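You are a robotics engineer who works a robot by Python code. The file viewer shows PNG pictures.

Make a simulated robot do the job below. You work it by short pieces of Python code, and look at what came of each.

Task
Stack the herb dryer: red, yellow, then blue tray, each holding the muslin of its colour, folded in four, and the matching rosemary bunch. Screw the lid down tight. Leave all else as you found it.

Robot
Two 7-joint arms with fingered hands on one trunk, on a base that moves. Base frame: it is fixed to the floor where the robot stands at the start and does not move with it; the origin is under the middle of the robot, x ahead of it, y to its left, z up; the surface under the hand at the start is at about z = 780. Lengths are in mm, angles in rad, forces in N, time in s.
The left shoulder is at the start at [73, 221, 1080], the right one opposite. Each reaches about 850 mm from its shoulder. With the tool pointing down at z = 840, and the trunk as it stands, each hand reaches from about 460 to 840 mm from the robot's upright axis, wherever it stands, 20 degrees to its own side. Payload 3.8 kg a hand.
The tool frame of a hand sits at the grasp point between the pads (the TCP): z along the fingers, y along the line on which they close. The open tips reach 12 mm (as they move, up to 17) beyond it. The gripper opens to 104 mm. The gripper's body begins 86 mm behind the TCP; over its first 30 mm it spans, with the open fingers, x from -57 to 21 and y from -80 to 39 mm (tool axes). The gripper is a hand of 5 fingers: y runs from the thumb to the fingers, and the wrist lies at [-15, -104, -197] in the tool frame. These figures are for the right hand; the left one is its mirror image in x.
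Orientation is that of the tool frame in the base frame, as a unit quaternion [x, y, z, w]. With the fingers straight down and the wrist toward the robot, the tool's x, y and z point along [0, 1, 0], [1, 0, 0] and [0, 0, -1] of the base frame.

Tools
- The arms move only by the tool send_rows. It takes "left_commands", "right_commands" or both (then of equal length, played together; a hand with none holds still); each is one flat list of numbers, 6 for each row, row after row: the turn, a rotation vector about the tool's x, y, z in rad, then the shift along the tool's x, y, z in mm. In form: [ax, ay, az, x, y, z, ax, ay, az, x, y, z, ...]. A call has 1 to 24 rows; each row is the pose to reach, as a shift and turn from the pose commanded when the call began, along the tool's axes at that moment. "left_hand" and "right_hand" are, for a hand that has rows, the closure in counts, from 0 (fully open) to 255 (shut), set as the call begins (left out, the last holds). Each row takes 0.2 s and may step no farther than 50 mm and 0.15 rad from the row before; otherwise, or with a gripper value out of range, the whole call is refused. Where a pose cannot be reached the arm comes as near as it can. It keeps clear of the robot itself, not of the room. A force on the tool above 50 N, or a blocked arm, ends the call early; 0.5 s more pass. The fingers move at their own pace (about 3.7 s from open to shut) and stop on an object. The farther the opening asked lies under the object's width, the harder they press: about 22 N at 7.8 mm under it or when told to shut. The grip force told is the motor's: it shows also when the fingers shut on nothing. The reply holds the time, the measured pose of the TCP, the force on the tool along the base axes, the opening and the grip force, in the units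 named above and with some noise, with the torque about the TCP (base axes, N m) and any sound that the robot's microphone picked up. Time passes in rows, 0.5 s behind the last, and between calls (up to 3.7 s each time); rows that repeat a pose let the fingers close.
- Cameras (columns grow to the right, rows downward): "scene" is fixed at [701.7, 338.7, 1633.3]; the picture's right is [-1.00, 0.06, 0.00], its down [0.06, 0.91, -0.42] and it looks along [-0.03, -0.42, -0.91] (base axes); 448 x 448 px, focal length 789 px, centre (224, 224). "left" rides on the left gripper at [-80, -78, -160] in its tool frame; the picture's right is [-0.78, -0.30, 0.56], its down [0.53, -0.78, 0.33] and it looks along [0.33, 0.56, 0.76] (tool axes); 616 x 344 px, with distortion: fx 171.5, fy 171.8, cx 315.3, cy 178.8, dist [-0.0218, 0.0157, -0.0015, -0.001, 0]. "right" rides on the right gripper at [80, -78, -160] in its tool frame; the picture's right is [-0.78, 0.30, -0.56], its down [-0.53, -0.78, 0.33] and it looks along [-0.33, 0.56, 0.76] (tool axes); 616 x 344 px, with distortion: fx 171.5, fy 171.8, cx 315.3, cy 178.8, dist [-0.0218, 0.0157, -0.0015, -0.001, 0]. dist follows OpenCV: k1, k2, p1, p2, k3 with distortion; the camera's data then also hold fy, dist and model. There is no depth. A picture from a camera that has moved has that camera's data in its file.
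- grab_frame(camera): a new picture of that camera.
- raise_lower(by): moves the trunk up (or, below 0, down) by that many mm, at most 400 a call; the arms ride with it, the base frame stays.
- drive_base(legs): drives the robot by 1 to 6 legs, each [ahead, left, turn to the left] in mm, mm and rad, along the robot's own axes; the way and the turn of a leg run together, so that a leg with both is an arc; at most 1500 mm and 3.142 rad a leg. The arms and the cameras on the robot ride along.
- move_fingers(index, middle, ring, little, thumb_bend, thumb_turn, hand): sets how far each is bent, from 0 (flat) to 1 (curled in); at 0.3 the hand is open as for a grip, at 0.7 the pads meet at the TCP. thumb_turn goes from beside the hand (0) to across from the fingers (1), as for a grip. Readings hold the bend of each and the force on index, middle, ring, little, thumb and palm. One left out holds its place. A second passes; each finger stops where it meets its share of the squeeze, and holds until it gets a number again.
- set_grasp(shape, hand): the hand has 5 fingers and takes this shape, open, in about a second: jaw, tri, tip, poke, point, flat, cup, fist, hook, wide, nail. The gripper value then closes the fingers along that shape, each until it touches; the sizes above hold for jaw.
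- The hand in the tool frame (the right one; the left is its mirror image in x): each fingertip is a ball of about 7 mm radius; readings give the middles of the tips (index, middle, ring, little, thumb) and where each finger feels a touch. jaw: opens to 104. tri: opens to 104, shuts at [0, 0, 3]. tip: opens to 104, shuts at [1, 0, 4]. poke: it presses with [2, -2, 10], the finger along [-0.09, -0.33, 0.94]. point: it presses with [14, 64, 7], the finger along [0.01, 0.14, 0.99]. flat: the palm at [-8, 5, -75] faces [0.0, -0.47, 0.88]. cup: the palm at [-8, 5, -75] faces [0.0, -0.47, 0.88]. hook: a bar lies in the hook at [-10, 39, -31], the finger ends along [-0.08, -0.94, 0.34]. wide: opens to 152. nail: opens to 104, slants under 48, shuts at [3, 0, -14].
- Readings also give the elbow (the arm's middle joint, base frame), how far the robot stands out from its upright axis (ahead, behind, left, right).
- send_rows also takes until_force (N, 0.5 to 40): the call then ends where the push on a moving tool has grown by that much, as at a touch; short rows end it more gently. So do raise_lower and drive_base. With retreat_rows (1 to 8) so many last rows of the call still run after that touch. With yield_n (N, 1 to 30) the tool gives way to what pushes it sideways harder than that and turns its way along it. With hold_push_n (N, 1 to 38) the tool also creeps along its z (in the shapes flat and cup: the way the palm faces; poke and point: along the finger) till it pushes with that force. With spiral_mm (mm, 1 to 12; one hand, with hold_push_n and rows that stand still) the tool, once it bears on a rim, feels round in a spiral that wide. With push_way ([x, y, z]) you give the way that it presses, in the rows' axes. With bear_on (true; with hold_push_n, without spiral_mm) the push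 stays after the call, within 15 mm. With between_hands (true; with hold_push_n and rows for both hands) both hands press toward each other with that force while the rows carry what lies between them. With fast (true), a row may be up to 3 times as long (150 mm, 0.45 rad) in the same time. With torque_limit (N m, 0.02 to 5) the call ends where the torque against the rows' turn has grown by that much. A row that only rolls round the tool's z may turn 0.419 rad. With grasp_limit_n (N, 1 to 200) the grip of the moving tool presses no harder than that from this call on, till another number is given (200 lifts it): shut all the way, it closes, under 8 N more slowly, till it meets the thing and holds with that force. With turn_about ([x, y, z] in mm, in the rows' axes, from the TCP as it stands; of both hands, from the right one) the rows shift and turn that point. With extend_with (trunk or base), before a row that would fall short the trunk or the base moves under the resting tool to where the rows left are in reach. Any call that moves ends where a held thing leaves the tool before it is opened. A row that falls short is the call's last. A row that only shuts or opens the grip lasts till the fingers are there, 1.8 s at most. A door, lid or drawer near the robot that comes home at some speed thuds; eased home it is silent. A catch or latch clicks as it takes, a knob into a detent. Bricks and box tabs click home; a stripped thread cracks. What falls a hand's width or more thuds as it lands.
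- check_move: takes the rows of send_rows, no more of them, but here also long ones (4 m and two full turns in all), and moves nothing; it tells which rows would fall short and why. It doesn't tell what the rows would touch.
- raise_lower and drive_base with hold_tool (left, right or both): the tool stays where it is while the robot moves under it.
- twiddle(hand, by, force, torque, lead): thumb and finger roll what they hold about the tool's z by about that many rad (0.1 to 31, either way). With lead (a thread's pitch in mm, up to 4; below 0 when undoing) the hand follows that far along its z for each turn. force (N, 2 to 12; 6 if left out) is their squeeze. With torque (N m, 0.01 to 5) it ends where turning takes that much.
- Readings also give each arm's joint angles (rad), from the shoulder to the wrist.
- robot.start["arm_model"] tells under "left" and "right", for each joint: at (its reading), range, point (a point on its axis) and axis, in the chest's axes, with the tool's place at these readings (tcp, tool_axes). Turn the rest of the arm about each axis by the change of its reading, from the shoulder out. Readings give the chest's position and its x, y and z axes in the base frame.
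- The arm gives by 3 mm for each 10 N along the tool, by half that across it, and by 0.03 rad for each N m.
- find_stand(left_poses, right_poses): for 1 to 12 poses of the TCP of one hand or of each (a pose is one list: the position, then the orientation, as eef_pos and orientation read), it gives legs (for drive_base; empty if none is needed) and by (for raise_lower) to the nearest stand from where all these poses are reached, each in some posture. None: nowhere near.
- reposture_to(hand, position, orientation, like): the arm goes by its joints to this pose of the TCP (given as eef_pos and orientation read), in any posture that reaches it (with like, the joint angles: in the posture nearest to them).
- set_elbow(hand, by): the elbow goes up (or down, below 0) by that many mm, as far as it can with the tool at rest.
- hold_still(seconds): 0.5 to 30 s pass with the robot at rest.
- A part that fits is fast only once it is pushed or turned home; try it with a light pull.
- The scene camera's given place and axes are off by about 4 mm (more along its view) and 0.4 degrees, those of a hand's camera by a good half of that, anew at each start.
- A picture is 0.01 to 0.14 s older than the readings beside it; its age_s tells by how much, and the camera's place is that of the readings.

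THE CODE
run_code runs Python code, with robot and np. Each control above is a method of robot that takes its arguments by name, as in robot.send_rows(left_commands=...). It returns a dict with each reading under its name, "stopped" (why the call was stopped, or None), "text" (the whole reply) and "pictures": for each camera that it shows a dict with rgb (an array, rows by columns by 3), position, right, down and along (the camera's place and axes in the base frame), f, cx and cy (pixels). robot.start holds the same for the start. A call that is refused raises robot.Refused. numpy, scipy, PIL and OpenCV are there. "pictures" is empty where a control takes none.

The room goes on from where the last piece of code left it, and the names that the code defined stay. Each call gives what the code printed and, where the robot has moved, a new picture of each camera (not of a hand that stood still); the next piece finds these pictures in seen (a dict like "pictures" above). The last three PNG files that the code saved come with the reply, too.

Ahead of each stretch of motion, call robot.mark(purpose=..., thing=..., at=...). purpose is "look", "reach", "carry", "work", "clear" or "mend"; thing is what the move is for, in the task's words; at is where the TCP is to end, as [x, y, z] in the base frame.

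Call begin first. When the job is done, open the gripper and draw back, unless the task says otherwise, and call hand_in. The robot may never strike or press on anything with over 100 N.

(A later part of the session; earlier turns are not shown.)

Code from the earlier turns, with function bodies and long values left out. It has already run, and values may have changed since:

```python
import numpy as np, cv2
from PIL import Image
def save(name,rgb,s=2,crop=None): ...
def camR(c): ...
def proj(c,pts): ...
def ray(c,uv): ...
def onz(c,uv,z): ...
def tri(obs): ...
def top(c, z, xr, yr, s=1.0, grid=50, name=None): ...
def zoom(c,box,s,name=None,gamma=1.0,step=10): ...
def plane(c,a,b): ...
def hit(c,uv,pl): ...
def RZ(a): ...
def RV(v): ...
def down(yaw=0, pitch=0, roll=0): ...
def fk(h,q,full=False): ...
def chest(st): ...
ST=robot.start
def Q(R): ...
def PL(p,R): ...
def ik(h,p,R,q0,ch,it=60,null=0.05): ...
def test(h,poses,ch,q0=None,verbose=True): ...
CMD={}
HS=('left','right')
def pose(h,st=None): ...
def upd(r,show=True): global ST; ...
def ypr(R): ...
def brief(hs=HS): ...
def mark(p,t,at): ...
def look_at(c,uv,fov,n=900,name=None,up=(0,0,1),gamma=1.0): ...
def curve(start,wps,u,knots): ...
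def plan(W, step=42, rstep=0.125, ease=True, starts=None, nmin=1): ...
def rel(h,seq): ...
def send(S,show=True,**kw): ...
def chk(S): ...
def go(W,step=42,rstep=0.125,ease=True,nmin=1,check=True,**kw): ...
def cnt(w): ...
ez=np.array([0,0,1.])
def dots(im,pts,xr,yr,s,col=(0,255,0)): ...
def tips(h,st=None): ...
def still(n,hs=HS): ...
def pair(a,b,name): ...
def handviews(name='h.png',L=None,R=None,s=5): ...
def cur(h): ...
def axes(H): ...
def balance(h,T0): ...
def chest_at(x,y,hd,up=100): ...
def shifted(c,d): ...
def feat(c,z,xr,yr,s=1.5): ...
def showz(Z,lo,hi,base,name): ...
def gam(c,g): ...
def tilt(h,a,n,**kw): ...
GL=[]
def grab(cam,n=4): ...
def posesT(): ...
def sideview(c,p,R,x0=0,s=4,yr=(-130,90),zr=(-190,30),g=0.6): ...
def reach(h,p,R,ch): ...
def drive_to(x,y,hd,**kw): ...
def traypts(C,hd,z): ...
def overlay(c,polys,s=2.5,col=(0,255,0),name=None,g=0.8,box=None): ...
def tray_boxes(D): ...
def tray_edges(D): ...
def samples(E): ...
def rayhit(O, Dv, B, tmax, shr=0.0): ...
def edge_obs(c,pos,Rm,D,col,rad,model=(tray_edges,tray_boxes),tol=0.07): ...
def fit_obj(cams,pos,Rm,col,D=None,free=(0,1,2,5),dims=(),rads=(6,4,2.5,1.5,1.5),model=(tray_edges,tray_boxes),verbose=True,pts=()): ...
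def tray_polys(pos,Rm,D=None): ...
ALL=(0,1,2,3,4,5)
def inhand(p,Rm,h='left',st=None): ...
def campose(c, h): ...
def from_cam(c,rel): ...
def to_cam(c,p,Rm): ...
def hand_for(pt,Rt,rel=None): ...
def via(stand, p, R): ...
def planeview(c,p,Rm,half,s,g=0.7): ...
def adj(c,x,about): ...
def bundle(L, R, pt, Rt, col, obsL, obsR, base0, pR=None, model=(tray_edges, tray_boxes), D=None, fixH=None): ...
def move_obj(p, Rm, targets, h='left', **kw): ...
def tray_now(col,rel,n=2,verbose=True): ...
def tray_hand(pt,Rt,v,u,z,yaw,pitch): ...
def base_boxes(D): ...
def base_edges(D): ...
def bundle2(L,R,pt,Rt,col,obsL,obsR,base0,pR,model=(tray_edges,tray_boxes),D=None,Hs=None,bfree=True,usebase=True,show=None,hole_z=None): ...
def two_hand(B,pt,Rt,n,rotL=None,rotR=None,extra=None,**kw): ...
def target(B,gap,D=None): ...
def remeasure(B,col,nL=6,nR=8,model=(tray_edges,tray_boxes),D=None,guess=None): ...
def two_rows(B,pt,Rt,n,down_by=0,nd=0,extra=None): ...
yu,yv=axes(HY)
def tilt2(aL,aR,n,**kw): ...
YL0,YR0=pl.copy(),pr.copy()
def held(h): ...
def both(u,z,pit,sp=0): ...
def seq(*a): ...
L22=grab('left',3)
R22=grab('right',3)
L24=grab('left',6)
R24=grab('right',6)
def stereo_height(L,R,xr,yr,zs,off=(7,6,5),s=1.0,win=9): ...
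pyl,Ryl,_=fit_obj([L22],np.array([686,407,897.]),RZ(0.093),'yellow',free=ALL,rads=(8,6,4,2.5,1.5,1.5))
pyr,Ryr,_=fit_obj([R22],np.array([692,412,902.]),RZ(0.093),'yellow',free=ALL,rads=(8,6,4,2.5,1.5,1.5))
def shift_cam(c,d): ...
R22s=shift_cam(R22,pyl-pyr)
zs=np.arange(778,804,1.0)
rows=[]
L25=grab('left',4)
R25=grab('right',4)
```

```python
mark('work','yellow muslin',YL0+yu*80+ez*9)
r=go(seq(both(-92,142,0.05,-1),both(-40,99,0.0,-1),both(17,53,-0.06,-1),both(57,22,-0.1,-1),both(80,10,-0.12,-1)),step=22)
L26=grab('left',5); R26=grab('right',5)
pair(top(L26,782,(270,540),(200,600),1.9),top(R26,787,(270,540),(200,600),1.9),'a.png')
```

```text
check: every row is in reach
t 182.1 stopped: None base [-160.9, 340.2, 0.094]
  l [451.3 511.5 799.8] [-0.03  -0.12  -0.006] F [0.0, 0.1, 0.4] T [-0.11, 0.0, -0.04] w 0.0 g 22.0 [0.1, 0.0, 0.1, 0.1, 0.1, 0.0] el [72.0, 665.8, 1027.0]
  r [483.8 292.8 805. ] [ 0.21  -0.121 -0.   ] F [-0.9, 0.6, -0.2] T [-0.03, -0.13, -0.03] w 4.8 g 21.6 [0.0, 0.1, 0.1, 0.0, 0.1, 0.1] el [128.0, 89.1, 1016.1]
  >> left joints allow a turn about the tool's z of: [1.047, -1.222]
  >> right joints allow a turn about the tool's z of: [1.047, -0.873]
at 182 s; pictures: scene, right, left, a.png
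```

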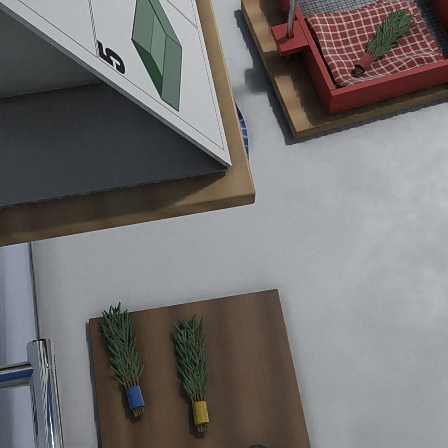

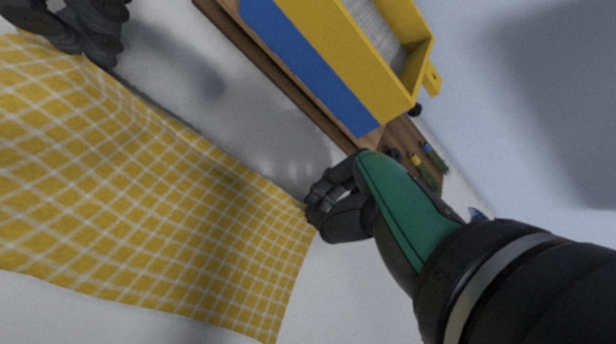

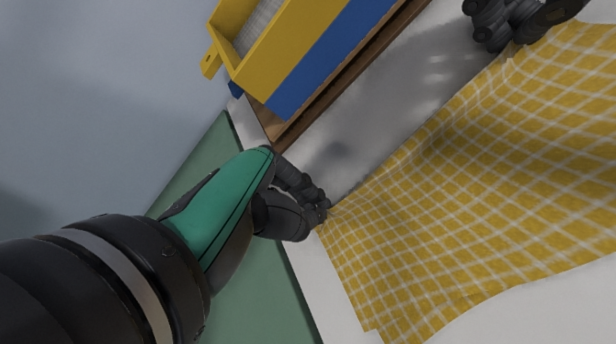

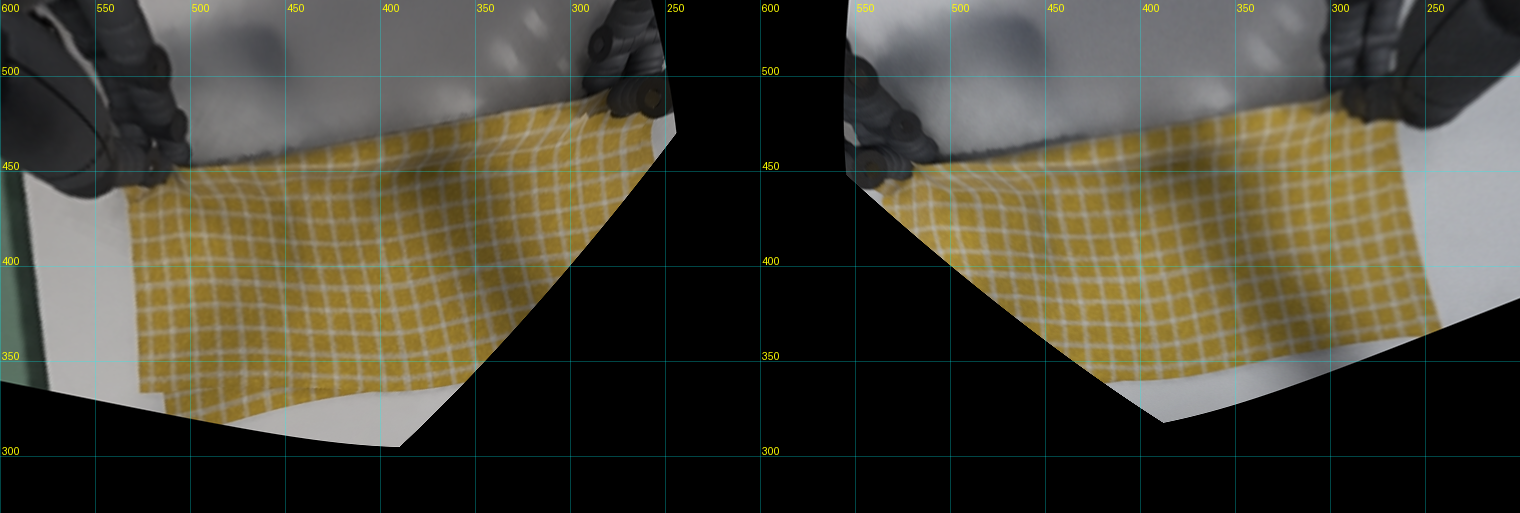

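```python
pl,Rl=pose('left'); pr,Rr=pose('right')
HS2=0.125; Y2=np.array([402,388,0.])
Rp=down(HS2-np.pi/2,0.0)
W={'left':[(pl+ez*30+yu*4,Rl),(pl+ez*62+[-20,-45,0],down(-0.6,0.0)),(Y2+ez*850,Rp)],
   'right':[(pr+ez*30+yu*4,Rr),(pr+ez*80+[-25,-70,0],down(0.25,0.05)),(np.array([440,110,925.]),down(0.25,0.2))]}
S_=plan(W,step=36)
for h in S_: S_[h]=[(pose(h)[0]-ez*2,pose(h)[1])]*3+S_[h]
print(len(S_['left']))
ch=chest(ST); print(test('left',S_['left'][::3]+[(Y2+ez*791,Rp),(Y2+ez*990,Rp)],ch))
if chk(S_):
    mark('reach','yellow muslin',Y2+ez*850)
    r=send(S_,left_hand=cnt(33),right_hand=cnt(32))
    L27=grab('left',5); R27=grab('right',5)
    pair(top(L27,783,(270,540),(200,600),1.9),top(R27,788,(270,540),(200,600),1.9),'a.png')
```

```text
17
left [451. 512. 798.] err 0.0 margin 0.76 [ 0.98  0.36 -0.96  1.15  0.62 -1.1   0.52] elbow [  72.  665. 1026.]
left [454. 512. 818.] err 0.0 margin 0.77 [ 1.01  0.37 -0.95  1.18  0.64 -1.14  0.52] elbow [  75.  668. 1033.]
left [445. 493. 855.] err 0.0 margin 0.85 [ 1.01  0.44 -0.93  1.31  0.81 -1.1   0.23] elbow [  69.  688. 1038.]
left [428. 459. 862.] err 0.0 margin 0.86 [ 1.01  0.46 -0.94  1.34  1.02 -1.05 -0.14] elbow [  67.  691. 1038.]
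left [415. 428. 860.] err 0.0 margin 0.78 [ 1.05  0.38 -0.96  1.23  1.25 -1.11 -0.57] elbow [  81.  672. 1043.]
left [404. 393. 852.] err 0.0 margin 0.65 [ 1.11  0.25 -0.98  1.02  1.41 -1.23 -0.98] elbow [ 100.  635. 1052.]
left [402. 388. 791.] err 0.0 margin 0.56 [ 1.07  0.16 -0.99  0.82  1.43 -1.17 -1.17] elbow [ 100.  608. 1040.]
left [402. 388. 990.] err 0.0 margin 0.56 [ 1.3   0.26 -0.92  1.12  1.48 -1.44 -0.84] elbow [ 121.  641. 1105.]
0.5590253649175967
check: every row is in reach
t 186.6 stopped: None base [-160.9, 340.2, 0.094]
  l [402.1 388.1 848.4] [-1.445 -0.002  0.002] F [0.0, 0.5, 0.2] T [-0.05, 0.0, 0.0] w 32.2 g 0.1 [0.0, 0.0, 0.0, 0.0, 0.0, 0.0] el [101.8, 627.0, 1052.0]
  r [440.4 109.2 923.5] [ 0.248  0.195 -0.003] F [0.0, 0.3, -0.1] T [-0.02, -0.02, -0.02] w 31.9 g 0.2 [0.0, 0.0, 0.1, 0.1, 0.0, 0.0] el [23.0, -94.8, 1040.0]
  >> left joints allow a turn about the tool's z of: [0.349, -2.967]
  >> right joints allow a turn about the tool's z of: [3.491, -2.967]
at 187 s; pictures: scene, right, left, a.png
```

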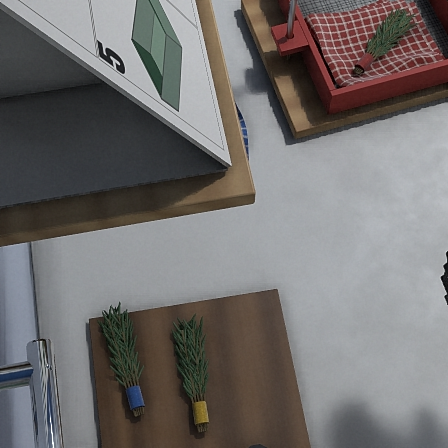

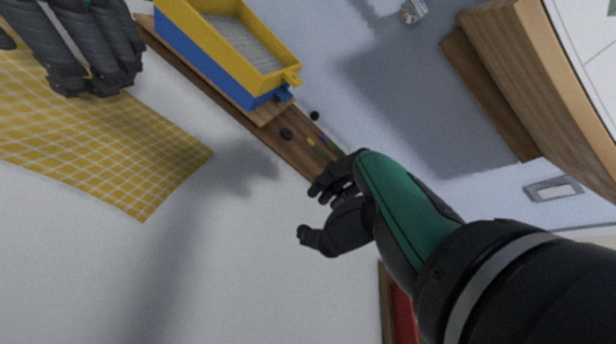

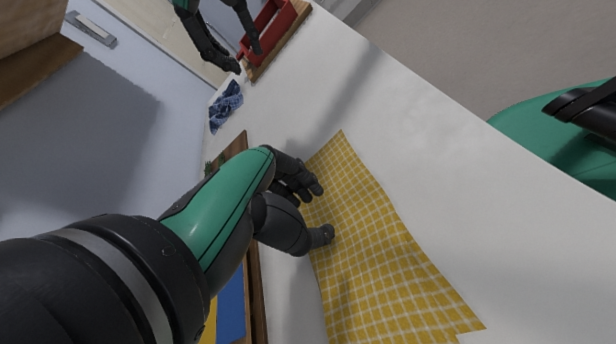

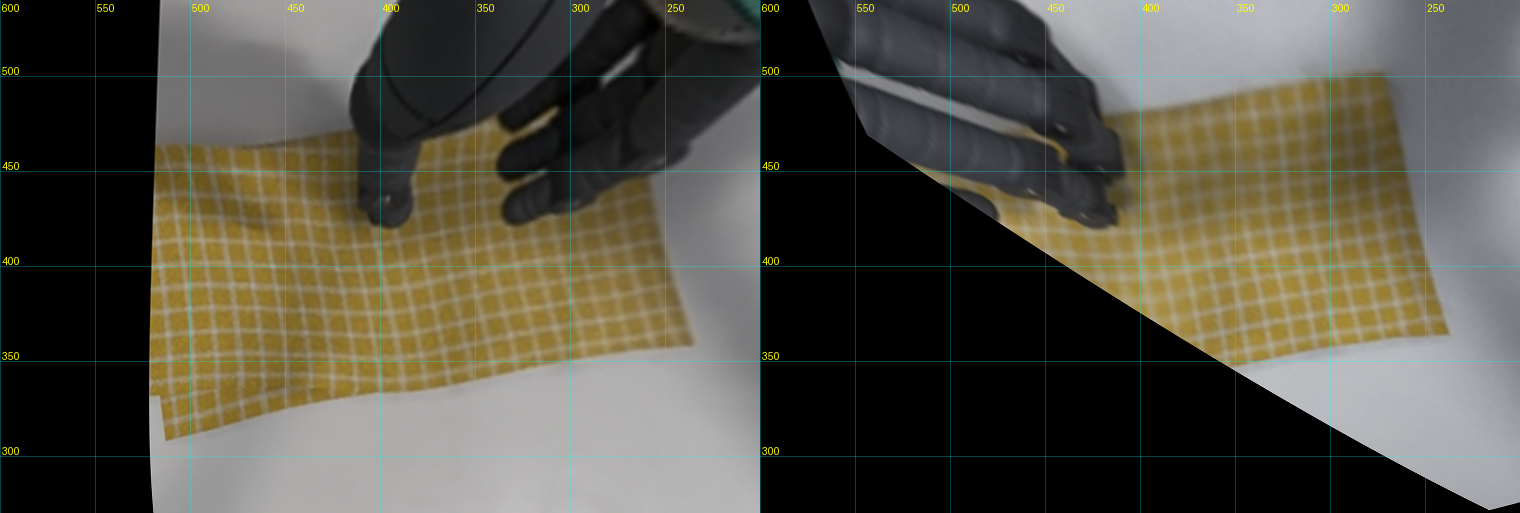

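```python
def press_pinch(hs,T0,n0=5,tol=15,maxit=4,F=12,nshut=7):
    def call(a,n,**kw):
        r=robot.send_rows(**{h+'_commands':[-a.get(h,0),0,0,0,0,0]*n for h in hs},hold_push_n=F,**kw); upd(r,False)
        for h in hs: CMD.pop(h,None)
        return r
    call({},n0); stepz={h:0.010 for h in hs}; last={h:0 for h in hs}
    for it in range(maxit+1):
        b={h:balance(h,T0[h]) for h in hs}; Fz={h:ST[h+'_wrist_force'][2] for h in hs}
        print('bal',b,'Fz',Fz,'pitch',{h:round(float(ypr(pose(h)[1])[1]),3) for h in hs},'z',{h:pose(h)[0][2] for h in hs})
        if min(Fz.values())<0.6*F: call({},3); continue
        a={}
        for h in hs:
            if abs(b[h])>20:
                if last[h]*b[h]<0: stepz[h]*=0.5
                a[h]=np.sign(b[h])*stepz[h]
            else: a[h]=b[h]*0.00025
            last[h]=b[h]
        if max(abs(x) for x in b.values())<=max(tol,18.5):
            call(a,nshut,**{h+'_hand':255 for h in hs}); brief(hs); return True
        if it<maxit: call(a,2)
    brief(hs); return False
Rp=down(0.145-np.pi/2,0.005); Y2=np.array([402,386,796.])
mark('reach','yellow muslin',Y2)
r=go({'left':[(Y2,Rp)]},step=25)
T0={'left':np.array(ST['left_torque'])}
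if press_pinch(('left',),T0):
    pl,Rl=pose('left'); mark('carry','yellow muslin',pl+ez*45)
    r=send({'left':[(pl+ez*d,Rl) for d in (5,14,28,48)]}); print(held('left'),ST['left_fingertips'])
L28=grab('left',3); R28=grab('right',3)
```

```text
check: every row is in reach
t 187.8 stopped: None base [-160.9, 340.2, 0.094]
  l [401.9 386.7 796.3] [-1.423  0.002  0.002] F [0.2, 0.3, 0.0] T [-0.05, 0.03, -0.03] w 32.2 g 0.1 [0.0, 0.1, 0.0, 0.0, 0.1, 0.0] el [96.9, 612.1, 1036.0]
  >> left joints allow a turn about the tool's z of: [0.349, -2.793]
bal {'left': 12.7} Fz {'left': 10.2} pitch {'left': 0.009} z {'left': np.float64(790.5)}
t 191.2 stopped: None base [-160.9, 340.2, 0.094]
  l [403.1 384.3 791.1] [-1.423  0.006  0.006] F [0.8, 1.3, 12.9] T [0.14, 0.07, -0.03] w 0.0 g 21.7 [0.0, 0.0, 0.0, 0.0, 0.4, 0.0] el [96.9, 607.0, 1036.0]
  >> left joints allow a turn about the tool's z of: [0.175, -2.793]
t 192.6 stopped: None base [-160.9, 340.2, 0.094]
  l [402.5 386.2 832.5] [-1.425  0.004 -0.   ] F [-0.1, 0.6, -0.2] T [-0.1, -0.01, -0.01] w 0.0 g 21.9 [0.1, 0.0, 0.1, 0.1, 0.1, 0.0] el [99.1, 621.9, 1043.0]
  >> left joints allow a turn about the tool's z of: [0.349, -2.967]
True [[-6.1, 3.4, 4.1], [9.8, 3.5, 5.2], [27.1, 0.0, 0.7], [41.6, 2.1, -11.6], [0.1, -10.3, 3.9]]
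at 193 s; pictures: scene, left
```

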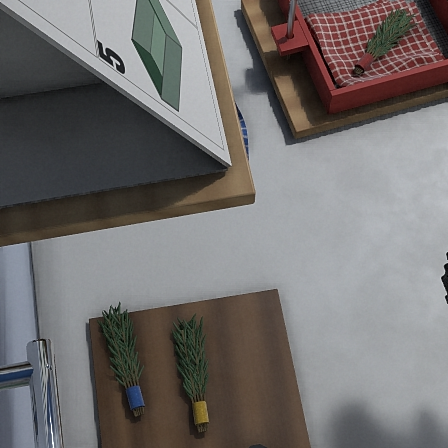

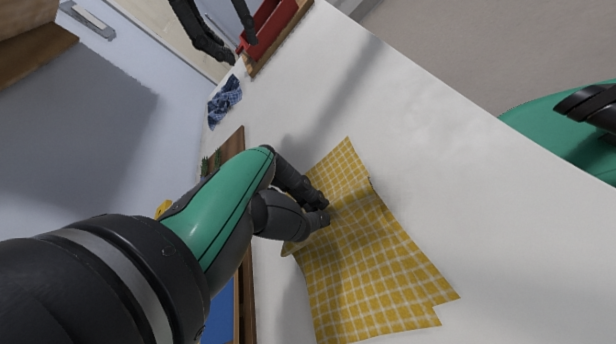

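```python
pair(zoom(R28,(0,0,260,240),3.2),zoom(L28,(260,120,480,344),3.4),'a.png')
ST2=(12,270,-0.25)
TY=pyl.copy(); HTY=0.104; tvy,tuy=axes(HTY)
def layp(u,z,pit,roll,T=None,v=-4): 
    T=TY if T is None else T
    return (T+tuy*u+tvy*v+ez*z,down(HTY-np.pi/2,pit,roll))
LP=[layp(-175,100,0.0,0.18),layp(-100,82,0.03,0.16),layp(-40,58,0.08,0.13),layp(15,28,0.13,0.1),layp(54,-6,0.18,0.08)]
ch=chest_at(*ST2,100)
print(test('left',LP,ch),[reach('left',*p,ch) for p in LP])
bp=[(np.array([660,120,900.]),down(0,0.2)),(np.array([718,168,850.]),down(0,0.1)),(np.array([718,168,803.]),down(0,0.0))]
print(test('right',bp,ch),[reach('right',*p,ch) for p in bp])
```

```text
Traceback (most recent call last):
  File "code103", line 1, in <module>
    pair(zoom(R28,(0,0,260,240),3.2),zoom(L28,(260,120,480,344),3.4),'a.png')
    ~~~~^^^^^^^^^^^^^^^^^^^^^^^^^^^^^^^^^^^^^^^^^^^^^^^^^^^^^^^^^^^^^^^^^^^^^
  File "code18", line 9, in pair
    Image.fromarray(np.hstack([np.array(a),np.array(b)])).save(name)
                    ~~~~~~~~~^^^^^^^^^^^^^^^^^^^^^^^^^^^
ValueError: all the input array dimensions except for the concatenation axis must match exactly, but along dimension 0, the array at index 0 has size 768 and the array at index 1 has size 761
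at 193 s; pictures: none, as the robot has not moved
```

```python
def pair(a,b,name):
    a=np.array(a); b=np.array(b); H_=max(a.shape[0],b.shape[0])
    f=lambda x: np.pad(x,((0,H_-x.shape[0]),(0,0),(0,0)))
    Image.fromarray(np.hstack([f(a),f(b)])).save(name)
pair(zoom(R28,(0,0,260,240),3.2),zoom(L28,(260,120,480,344),3.4),'a.png')
ST2=(12,270,-0.25)
TY=pyl.copy(); HTY=0.104; tvy,tuy=axes(HTY)
def layp(u,z,pit,roll,T=None,v=-4): 
    T=TY if T is None else T
    return (T+tuy*u+tvy*v+ez*z,down(HTY-np.pi/2,pit,roll))
LP=[layp(-175,100,0.0,0.18),layp(-100,82,0.03,0.16),layp(-40,58,0.08,0.13),layp(15,28,0.13,0.1),layp(54,-6,0.18,0.08)]
ch=chest_at(*ST2,100)
print(test('left',LP,ch),[reach('left',*p,ch) for p in LP])
bp=[(np.array([660,120,900.]),down(0,0.2)),(np.array([718,168,850.]),down(0,0.1)),(np.array([718,168,803.]),down(0,0.0))]
print(test('right',bp,ch),[reach('right',*p,ch) for p in bp])
```

```text
left [700. 232. 997.] err 0.0 margin 0.71 [ 1.36  0.38 -0.83  0.91  1.34 -1.3  -0.94] elbow [ 388.  492. 1123.]
left [692. 307. 979.] err 0.0 margin 0.68 [ 1.24  0.57 -0.76  1.06  1.43 -1.33 -1.  ] elbow [ 373.  550. 1102.]
left [686. 366. 955.] err 0.0 margin 0.67 [ 1.13  0.68 -0.69  1.08  1.53 -1.34 -1.12] elbow [ 355.  586. 1088.]
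left [680. 421. 925.] err 0.0 margin 0.65 [ 1.04  0.76 -0.62  1.02  1.64 -1.35 -1.27] elbow [ 340.  608. 1079.]
left [676. 460. 891.] err 0.0 margin 0.64 [ 0.99  0.77 -0.58  0.9   1.71 -1.37 -1.43] elbow [ 332.  614. 1071.]
0.6356575334890204 [583, 565, 562, 570, 584]
right [660. 120. 900.] err 0.0 margin 0.53 [ 0.99  0.13 -0.84  1.23  0.3  -1.05  0.55] elbow [ 222.  -29. 1021.]
right [718. 168. 850.] err 11.5 margin 0.16 [ 1.33 -0.24 -1.29  0.35  0.77 -0.7   0.52] elbow [ 274.   75. 1107.]
right [718. 168. 803.] err 49.1 margin 0.18 [ 1.31 -0.22 -1.57  0.35  1.03 -0.69  0.55] elbow [ 269.   71. 1091.]
-0.49134423746479233 [541, 630, 657]
at 193 s; pictures: a.png
```

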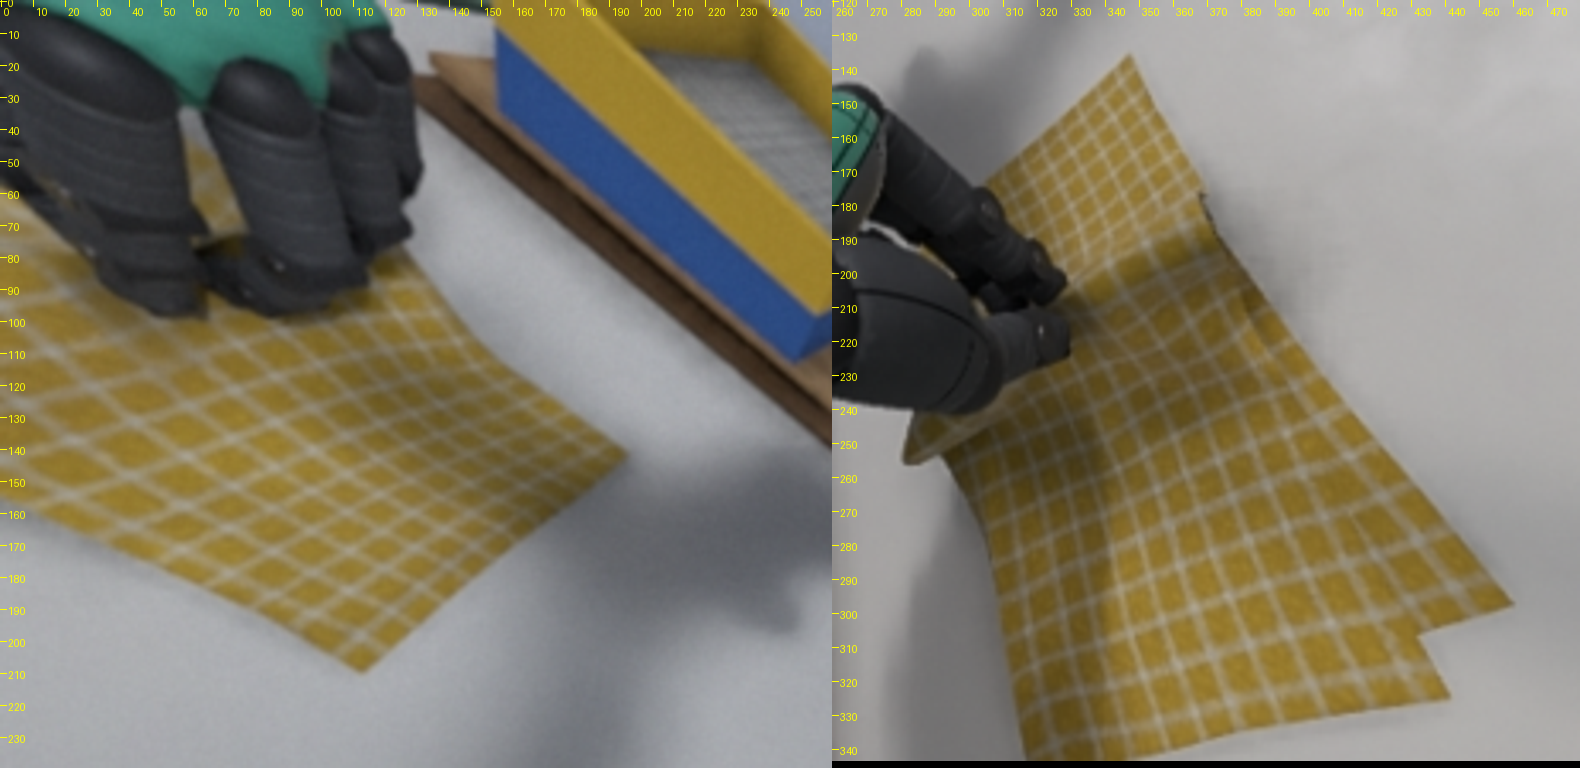

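```python
def layf(v,z,pit,T=None,u=0,H=None):
    T=TY if T is None else T; H=HTY if H is None else H; a,b=axes(H)
    return (T+a*v+b*u+ez*z,down(H,pit,0))
LF=[layf(-175,100,0.05),layf(-100,82,0.05),layf(-40,58,0.08),layf(15,28,0.1),layf(54,-6,0.12)]
RT=RZ(HTY)
gl=tray_hand(TY,RT,-95,-3,-20,0,0.4)
gr=tray_hand(TY+[5,3,5],RT,48,-95,-17,np.pi/2,0.25)
bpk=[(np.array([718,168,850.]),down(0,0.1)),(np.array([718,168,803.]),down(0,0.05))]
bpl=[(TY+[-21,35,60],down(0.8,0.2)),(TY+[-21+5,35+3,-15+5],down(0.95,0.2))]
for up in (100,50,0):
  for st_ in [(20,270,0.12),(25,230,0.12),(25,230,0.0),(18,290,0.2),(22,250,0.3),(30,180,0.3)]:
    ch=chest_at(*st_,up)
    o=[(round(test(h,ps,ch,verbose=False),2),max(reach(h,*p,ch) for p in ps)) for h,ps in(('left',LF),('left',[LF[0],gl]),('right',bpk),('right',bpk[:1]+bpl),('right',bpk[:1]+bpl+[gr]))]
    print(up,st_,o,reach('right',*gr,ch))
```

```text
100 (20, 270, 0.12) [(np.float64(0.37), 598), (np.float64(0.37), 436), (np.float64(0.73), 565), (np.float64(0.38), 595), (np.float64(-1.05), 719)] 719
100 (25, 230, 0.12) [(np.float64(0.38), 589), (np.float64(0.38), 424), (np.float64(0.65), 568), (np.float64(0.29), 610), (np.float64(-1.13), 722)] 722
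100 (25, 230, 0.0) [(np.float64(0.33), 563), (np.float64(0.33), 400), (np.float64(0.46), 594), (np.float64(-0.23), 635), (np.float64(-1.37), 748)] 748
100 (18, 290, 0.2) [(np.float64(0.24), 620), (np.float64(0.37), 459), (np.float64(0.88), 547), (np.float64(0.55), 571), (np.float64(-0.9), 700)] 700
100 (22, 250, 0.3) [(np.float64(-0.15), 633), (np.float64(0.39), 466), (np.float64(0.84), 529), (np.float64(0.61), 564), (np.float64(-0.67), 682)] 682
100 (30, 180, 0.3) [(np.float64(0.27), 622), (np.float64(0.42), 452), (np.float64(0.78), 540), (np.float64(0.4), 594), (np.float64(-0.79), 690)] 690
50 (20, 270, 0.12) [(np.float64(0.37), 573), (np.float64(0.37), 402), (np.float64(0.76), 531), (np.float64(0.43), 569), (np.float64(-0.82), 693)] 693
50 (25, 230, 0.12) [(np.float64(0.37), 564), (np.float64(0.37), 389), (np.float64(0.73), 535), (np.float64(0.38), 585), (np.float64(-0.83), 696)] 696
50 (25, 230, 0.0) [(np.float64(0.28), 537), (np.float64(0.28), 363), (np.float64(0.55), 562), (np.float64(0.17), 611), (np.float64(-1.17), 723)] 723
50 (18, 290, 0.2) [(np.float64(0.37), 596), (np.float64(0.37), 427), (np.float64(0.75), 513), (np.float64(0.61), 544), (np.float64(-0.56), 674)] 674
50 (22, 250, 0.3) [(np.float64(0.32), 609), (np.float64(0.38), 434), (np.float64(0.69), 495), (np.float64(0.65), 537), (np.float64(-0.38), 655)] 655
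50 (30, 180, 0.3) [(np.float64(0.39), 598), (np.float64(0.39), 418), (np.float64(0.63), 506), (np.float64(0.46), 568), (np.float64(-0.45), 664)] 664
0 (20, 270, 0.12) [(np.float64(0.38), 553), (np.float64(0.38), 374), (np.float64(0.61), 502), (np.float64(0.45), 549), (np.float64(-0.55), 671)] 671
0 (25, 230, 0.12) [(np.float64(0.37), 543), (np.float64(0.37), 360), (np.float64(0.58), 507), (np.float64(0.39), 565), (np.float64(-0.6), 674)] 674
0 (25, 230, 0.0) [(np.float64(0.27), 516), (np.float64(0.27), 333), (np.float64(0.61), 534), (np.float64(0.28), 592), (np.float64(-0.86), 702)] 702
0 (18, 290, 0.2) [(np.float64(0.38), 577), (np.float64(0.38), 400), (np.float64(0.61), 484), (np.float64(0.61), 523), (np.float64(-0.35), 652)] 652
0 (22, 250, 0.3) [(np.float64(0.39), 590), (np.float64(0.39), 408), (np.float64(0.56), 465), (np.float64(0.56), 515), (np.float64(-0.14), 633)] 633
0 (30, 180, 0.3) [(np.float64(0.39), 578), (np.float64(0.39), 390), (np.float64(0.49), 477), (np.float64(0.47), 547), (np.float64(-0.23), 642)] 642
at 193 s; pictures: none, as the robot has not moved
```

```python
SS=(22,262,0.13)
pl,Rl=pose('left')
t0=via(SS,*layf(-185,103,0.05)); tr=via(SS,np.array([665,135,905.]),down(0.05,0.15))
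print(t0[0].round(),tr[0].round())
mark('carry','yellow muslin',layf(54,-6,0.12)[0])
pr,Rr=pose('right')
W={'left':[(pl+ez*85,Rl),(np.r_[0.7*pl[:2]+0.3*t0[0][:2],985],down(-1.0,0.02)),t0],'right':[(pr*0.7+tr[0]*0.3,down(0.2,0.18)),(pr*0.4+tr[0]*0.6,down(0.1,0.17)),tr]}
r=go(W,step=30,rstep=0.125)
print(held('left'))
if r is not None and held('left'):
    r=drive_to(*SS)
    print(held('left'))
L29=grab('left',4); R29=grab('right',4)
pair(zoom(R29,(0,0,330,260),2.4),zoom(L29,(260,40,560,300),2.4),'a.png')
```

```text
[ 323.  448. 1000.] [477. 190. 905.]
check: every row is in reach
t 196.4 stopped: None base [-160.9, 340.2, 0.094]
  l [321.7 448.7 999.6] [ 0.067  0.055 -0.009] F [0.0, 0.5, 0.1] T [-0.05, 0.02, -0.06] w 0.0 g 21.9 [0.0, 0.1, 0.1, 0.1, 0.0, 0.0] el [59.4, 717.9, 1053.0]
  r [476.9 190.6 904.2] [ 0.016  0.15  -0.004] F [-0.5, 0.2, 0.2] T [-0.01, -0.06, -0.02] w 31.9 g 0.1 [0.0, 0.0, 0.0, 0.0, 0.0, 0.2] el [82.0, -8.9, 1006.9]
  >> left joints allow a turn about the tool's z of: [3.84, -1.92]
  >> right joints allow a turn about the tool's z of: [2.094, -2.094]
True
t 199.3 stopped: None base [16.2, 261.4, 0.134]
  l [500.3 388.7 999.4] [ 0.102  0.055 -0.007] F [0.0, 0.2, 0.1] T [-0.02, 0.02, -0.03] w 0.0 g 21.8 [0.0, 0.0, 0.0, 0.0, 0.0, 0.0] el [228.9, 647.8, 1052.8]
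  r [664.5 136.2 904.3] [ 0.051  0.15  -0.004] F [-0.3, 0.0, 0.1] T [0.02, -0.03, 0.0] w 31.9 g 0.0 [0.0, 0.1, 0.1, 0.1, 0.0, 0.0] el [276.9, -78.1, 1006.1]
True
at 201 s; pictures: scene, right, left, a.png
```

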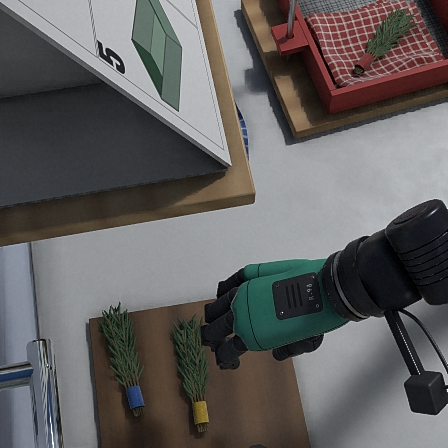

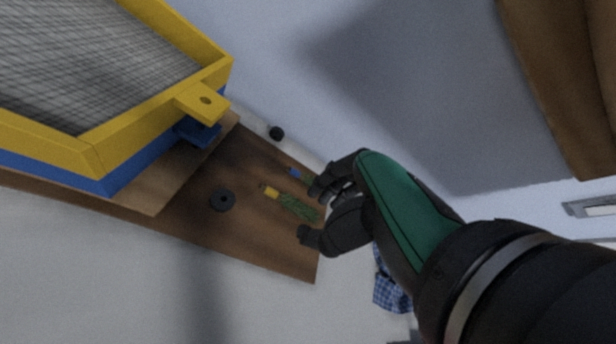

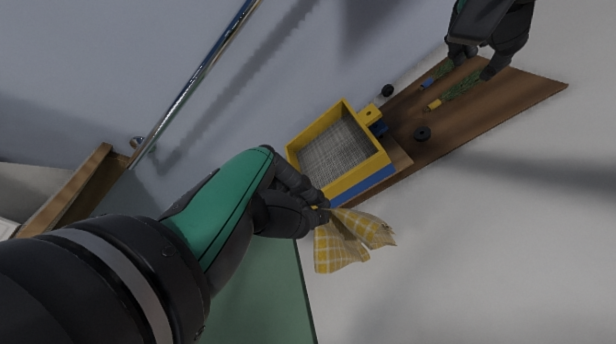

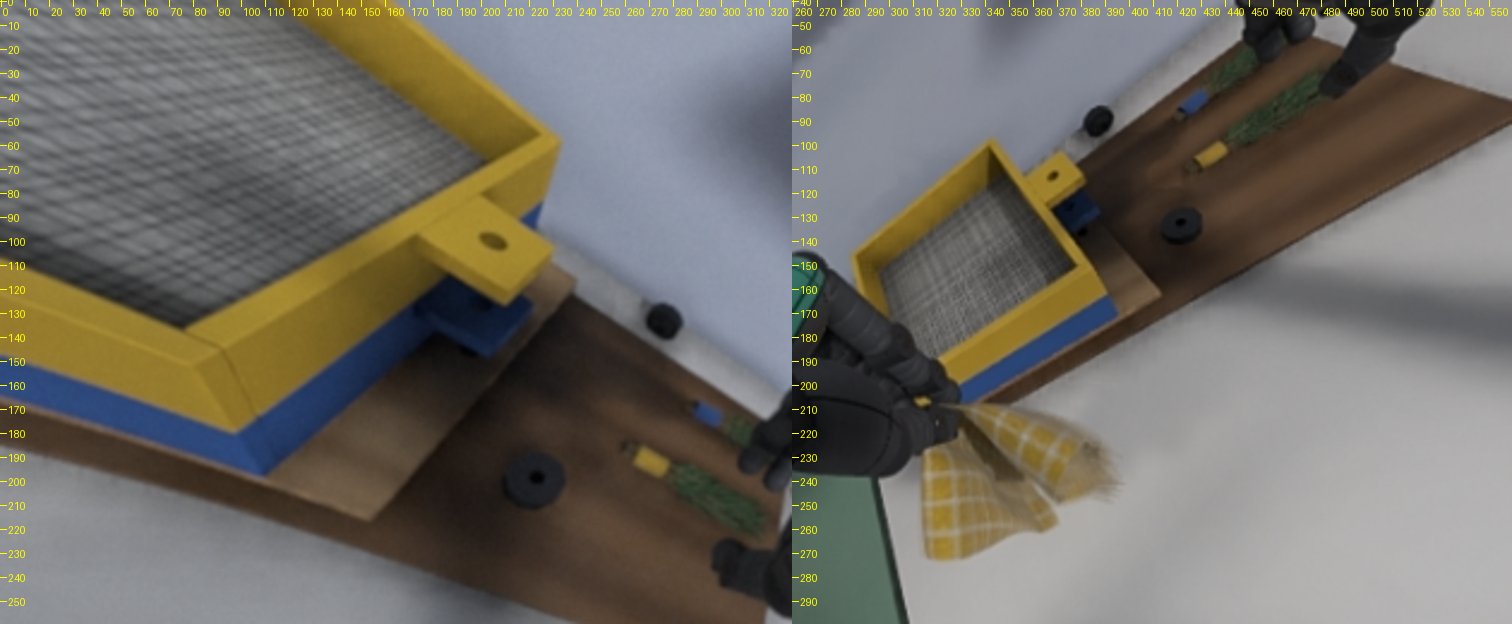

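```python
L29=grab('left',8)
a=zoom(L29,(290,180,420,295),7,gamma=0.85)
b=zoom(GL[3],(290,140,420,255),7,gamma=0.85)
pair(a,b,'a.png')
pl,Rl=pose('left')
for d in (0,40,80,120,150):
    print(d,proj(L29,pl-ez*(8+d)).round(), proj(L29,pl-ez*(8+d)+[0,70,0]).round(),proj(L29,pl-ez*(8+d)+[0,-70,0]).round(),proj(L29,pl-ez*(8+d)+[-50,0,0]).round())
pyl2,Ryl2,_=fit_obj([L29],TY,RZ(HTY),'yellow',free=ALL,rads=(8,6,4,2.5,1.5,1.5))
pyr2,Ryr2,_=fit_obj([R29],TY+[5,3,5],RZ(HTY),'yellow',free=ALL,rads=(12,8,6,4,2.5,1.5,1.5))
```

```text
0 [321. 212.] [278. 232.] [378. 186.] [332. 258.]
40 [338. 219.] [298. 236.] [388. 198.] [349. 259.]
80 [350. 225.] [313. 239.] [396. 207.] [361. 260.]
120 [360. 229.] [326. 242.] [401. 213.] [371. 261.]
150 [366. 232.] [334. 244.] [405. 217.] [377. 261.]
fit [687.1 403.  894. ] ypr [ 0.1014  0.0072 -0.0066] n [117] mad 0.10 {}
fit [693.3 406.  901.4] ypr [ 0.1032 -0.0171  0.006 ] n [77] mad 0.10 {}
at 202 s; pictures: a.png
```

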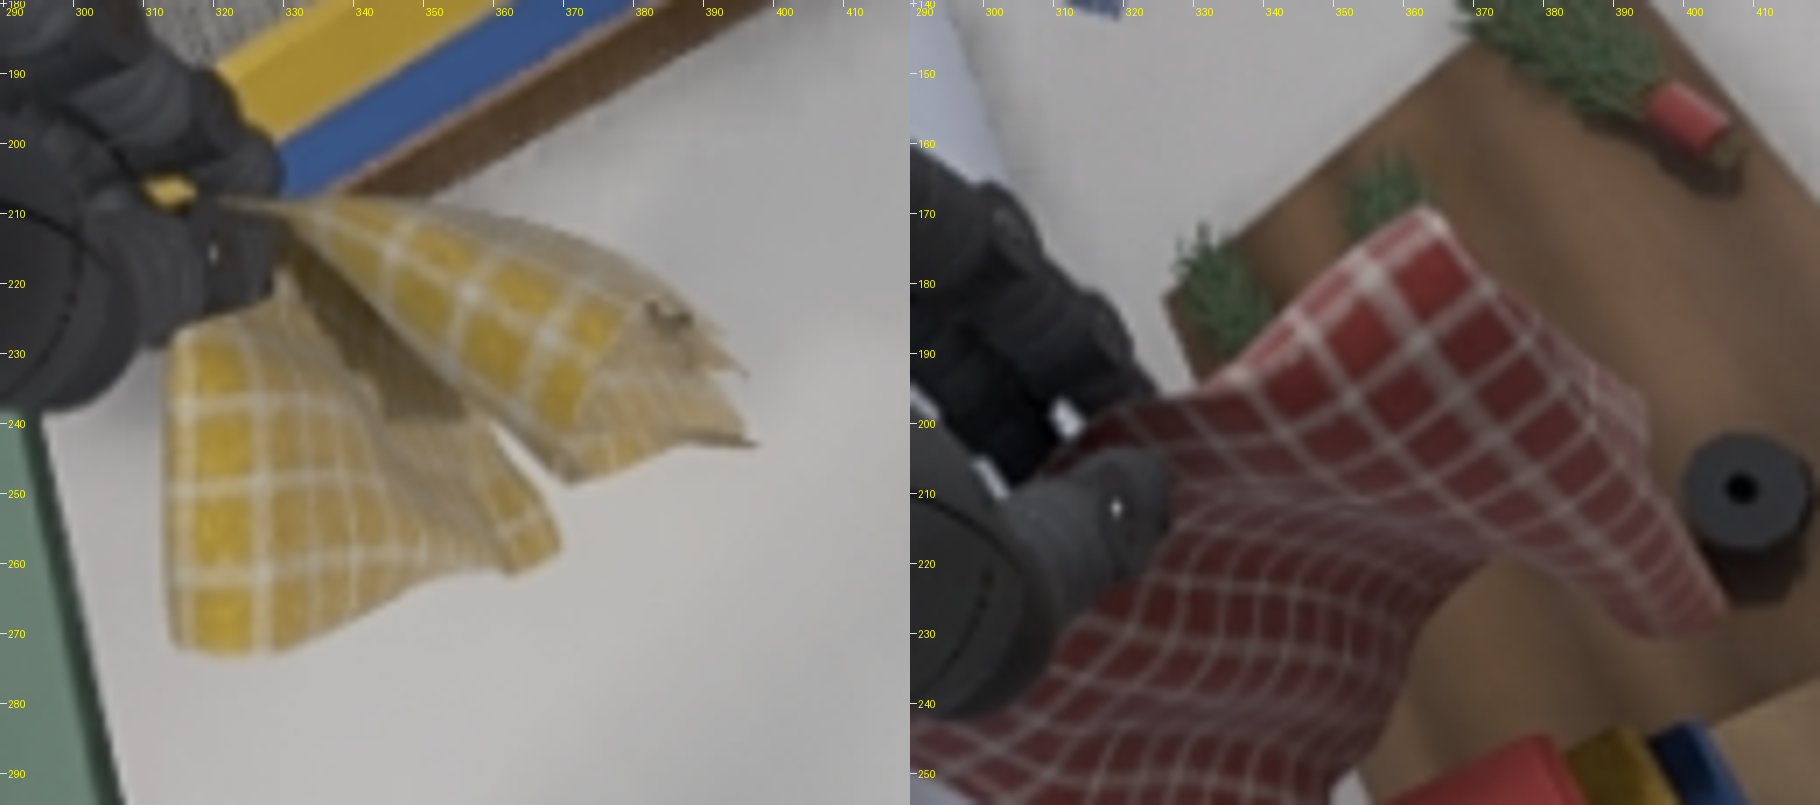

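```python
TY=np.array([686.5,404.5,896.]); HTY=0.103
LF=[layf(-100,80,0.06),layf(-40,56,0.08),layf(15,28,0.1),layf(54,-4,0.12)]
ch=chest(ST); print(test('left',LF,ch),[reach('left',*p,ch) for p in LF])
mark('carry','yellow muslin',LF[-1][0])
r=go({'left':LF[:3]},step=20)
print(held('left'))
L30=grab('left',5); R30=grab('right',5)
pair(zoom(R30,(0,0,260,200),3),zoom(L30,(260,100,520,344),3),'a.png')
```

```text
left [587. 394. 976.] err 0.0 margin 0.50 [ 1.11  0.45 -0.96  1.71  0.52 -1.51  0.89] elbow [ 252.  621. 1061.]
left [647. 400. 952.] err 0.0 margin 0.67 [ 1.16  0.35 -0.99  1.42  0.49 -1.34  0.81] elbow [ 269.  595. 1067.]
left [701. 406. 924.] err 0.0 margin 0.62 [ 1.21  0.22 -1.    1.09  0.48 -1.14  0.73] elbow [ 286.  560. 1076.]
left [740. 410. 892.] err 0.0 margin 0.47 [ 1.26  0.07 -1.01  0.72  0.49 -0.93  0.64] elbow [ 300.  517. 1090.]
0.47080658926391683 [453, 509, 562, 602]
check: every row is in reach
t 204.4 stopped: None base [16.2, 261.4, 0.134]
  l [701.8 405.6 923.5] [0.101 0.099 0.001] F [-0.2, 0.3, 0.2] T [-0.04, 0.0, -0.03] w 0.0 g 22.1 [0.0, 0.0, 0.0, 0.0, 0.0, 0.1] el [286.9, 558.9, 1075.0]
  >> left joints allow a turn about the tool's z of: [1.047, -0.873]
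True
at 207 s; pictures: scene, left, a.png
```

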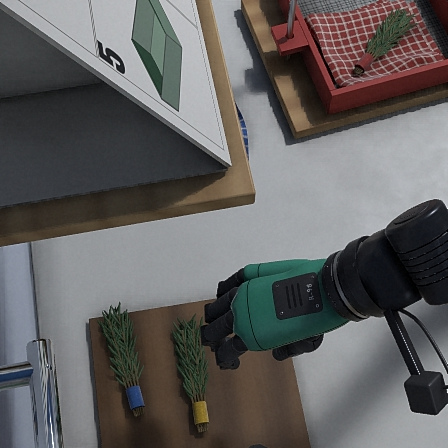

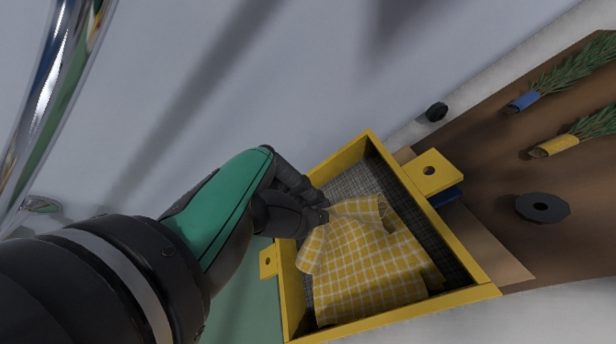

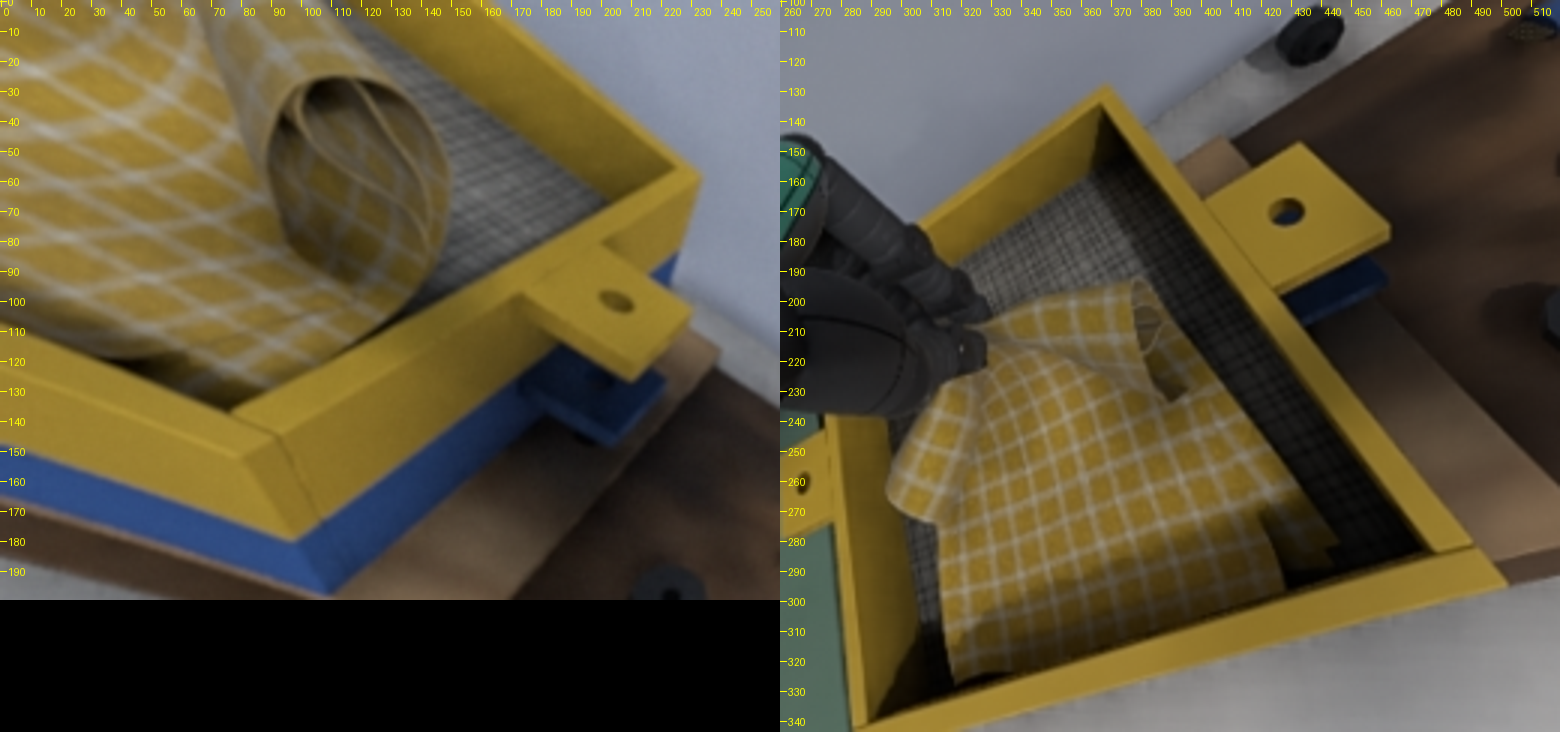

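```python
mark('carry','yellow muslin',layf(55,-8,0.1)[0])
r=go({'left':[layf(42,6,0.1),layf(55,-8,0.1)]},step=14)
L31=grab('left',5); R31=grab('right',5)
pair(zoom(R31,(0,0,260,200),3),zoom(L31,(260,100,520,344),3),'a.png')
```

```text
check: every row is in reach
t 209.1 stopped: None base [16.2, 261.4, 0.134]
  l [741.3 411.1 887.7] [0.105 0.102 0.   ] F [-0.2, 0.1, 0.3] T [0.0, 0.02, -0.03] w 0.0 g 21.9 [0.1, 0.0, 0.1, 0.0, 0.0, 0.0] el [301.7, 510.9, 1091.1]
  >> left joints allow a turn about the tool's z of: [0.524, -0.349]
at 209 s; pictures: scene, left, a.png
```

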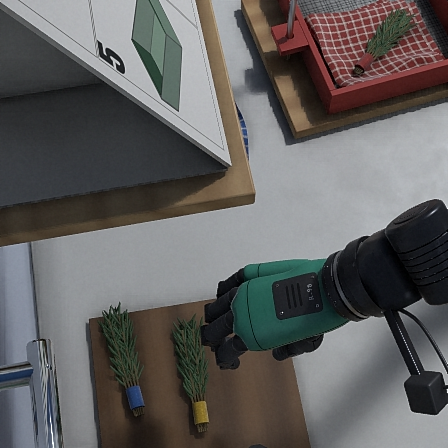

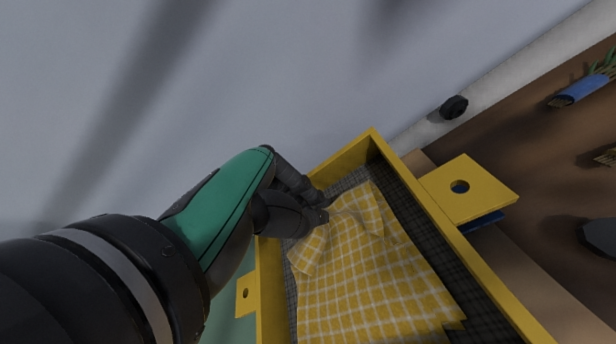

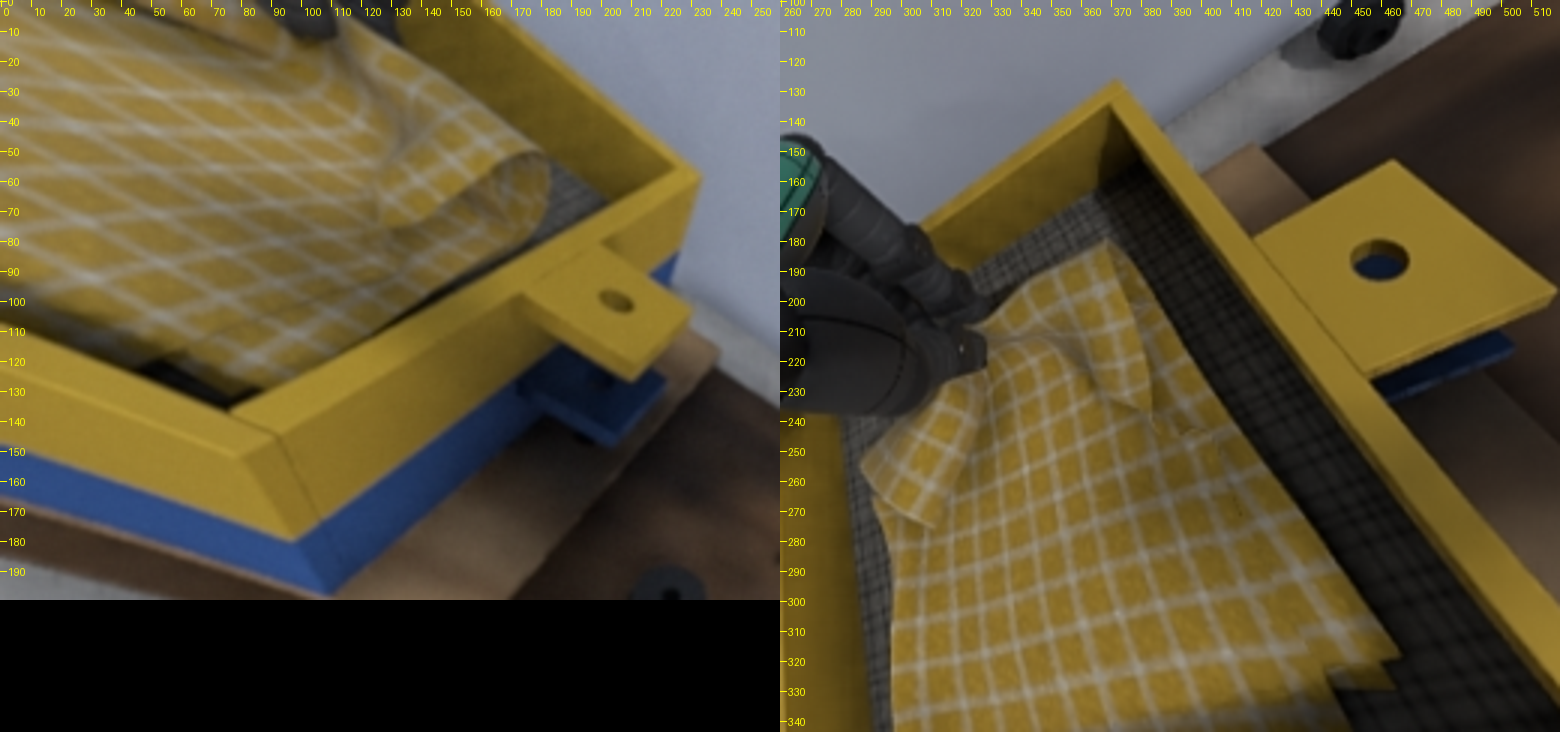

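```python
pl,Rl=pose('left')
mark('clear','yellow muslin',layf(30,45,0.15)[0])
S_=plan({'left':[layf(53,14,0.1),layf(30,48,0.15)]},step=20)
S_['left']=[(pl,Rl)]*4+S_['left']
r=send(S_,left_hand=cnt(24))
L32=grab('left',5); R32=grab('right',5)
pair(zoom(R32,(0,0,260,200),3),zoom(L32,(260,100,520,344),3),'a.png')
```

```text
t 211.9 stopped: None base [16.2, 261.4, 0.134]
  l [716.1 407.6 944.8] [0.105 0.15  0.003] F [-0.1, 0.2, 0.3] T [-0.01, 0.02, -0.04] w 26.3 g 0.1 [0.0, 0.1, 0.0, 0.1, 0.0, 0.0] el [291.1, 555.2, 1081.1]
  >> left joints allow a turn about the tool's z of: [1.047, -0.873]
at 212 s; pictures: scene, left, a.png
```

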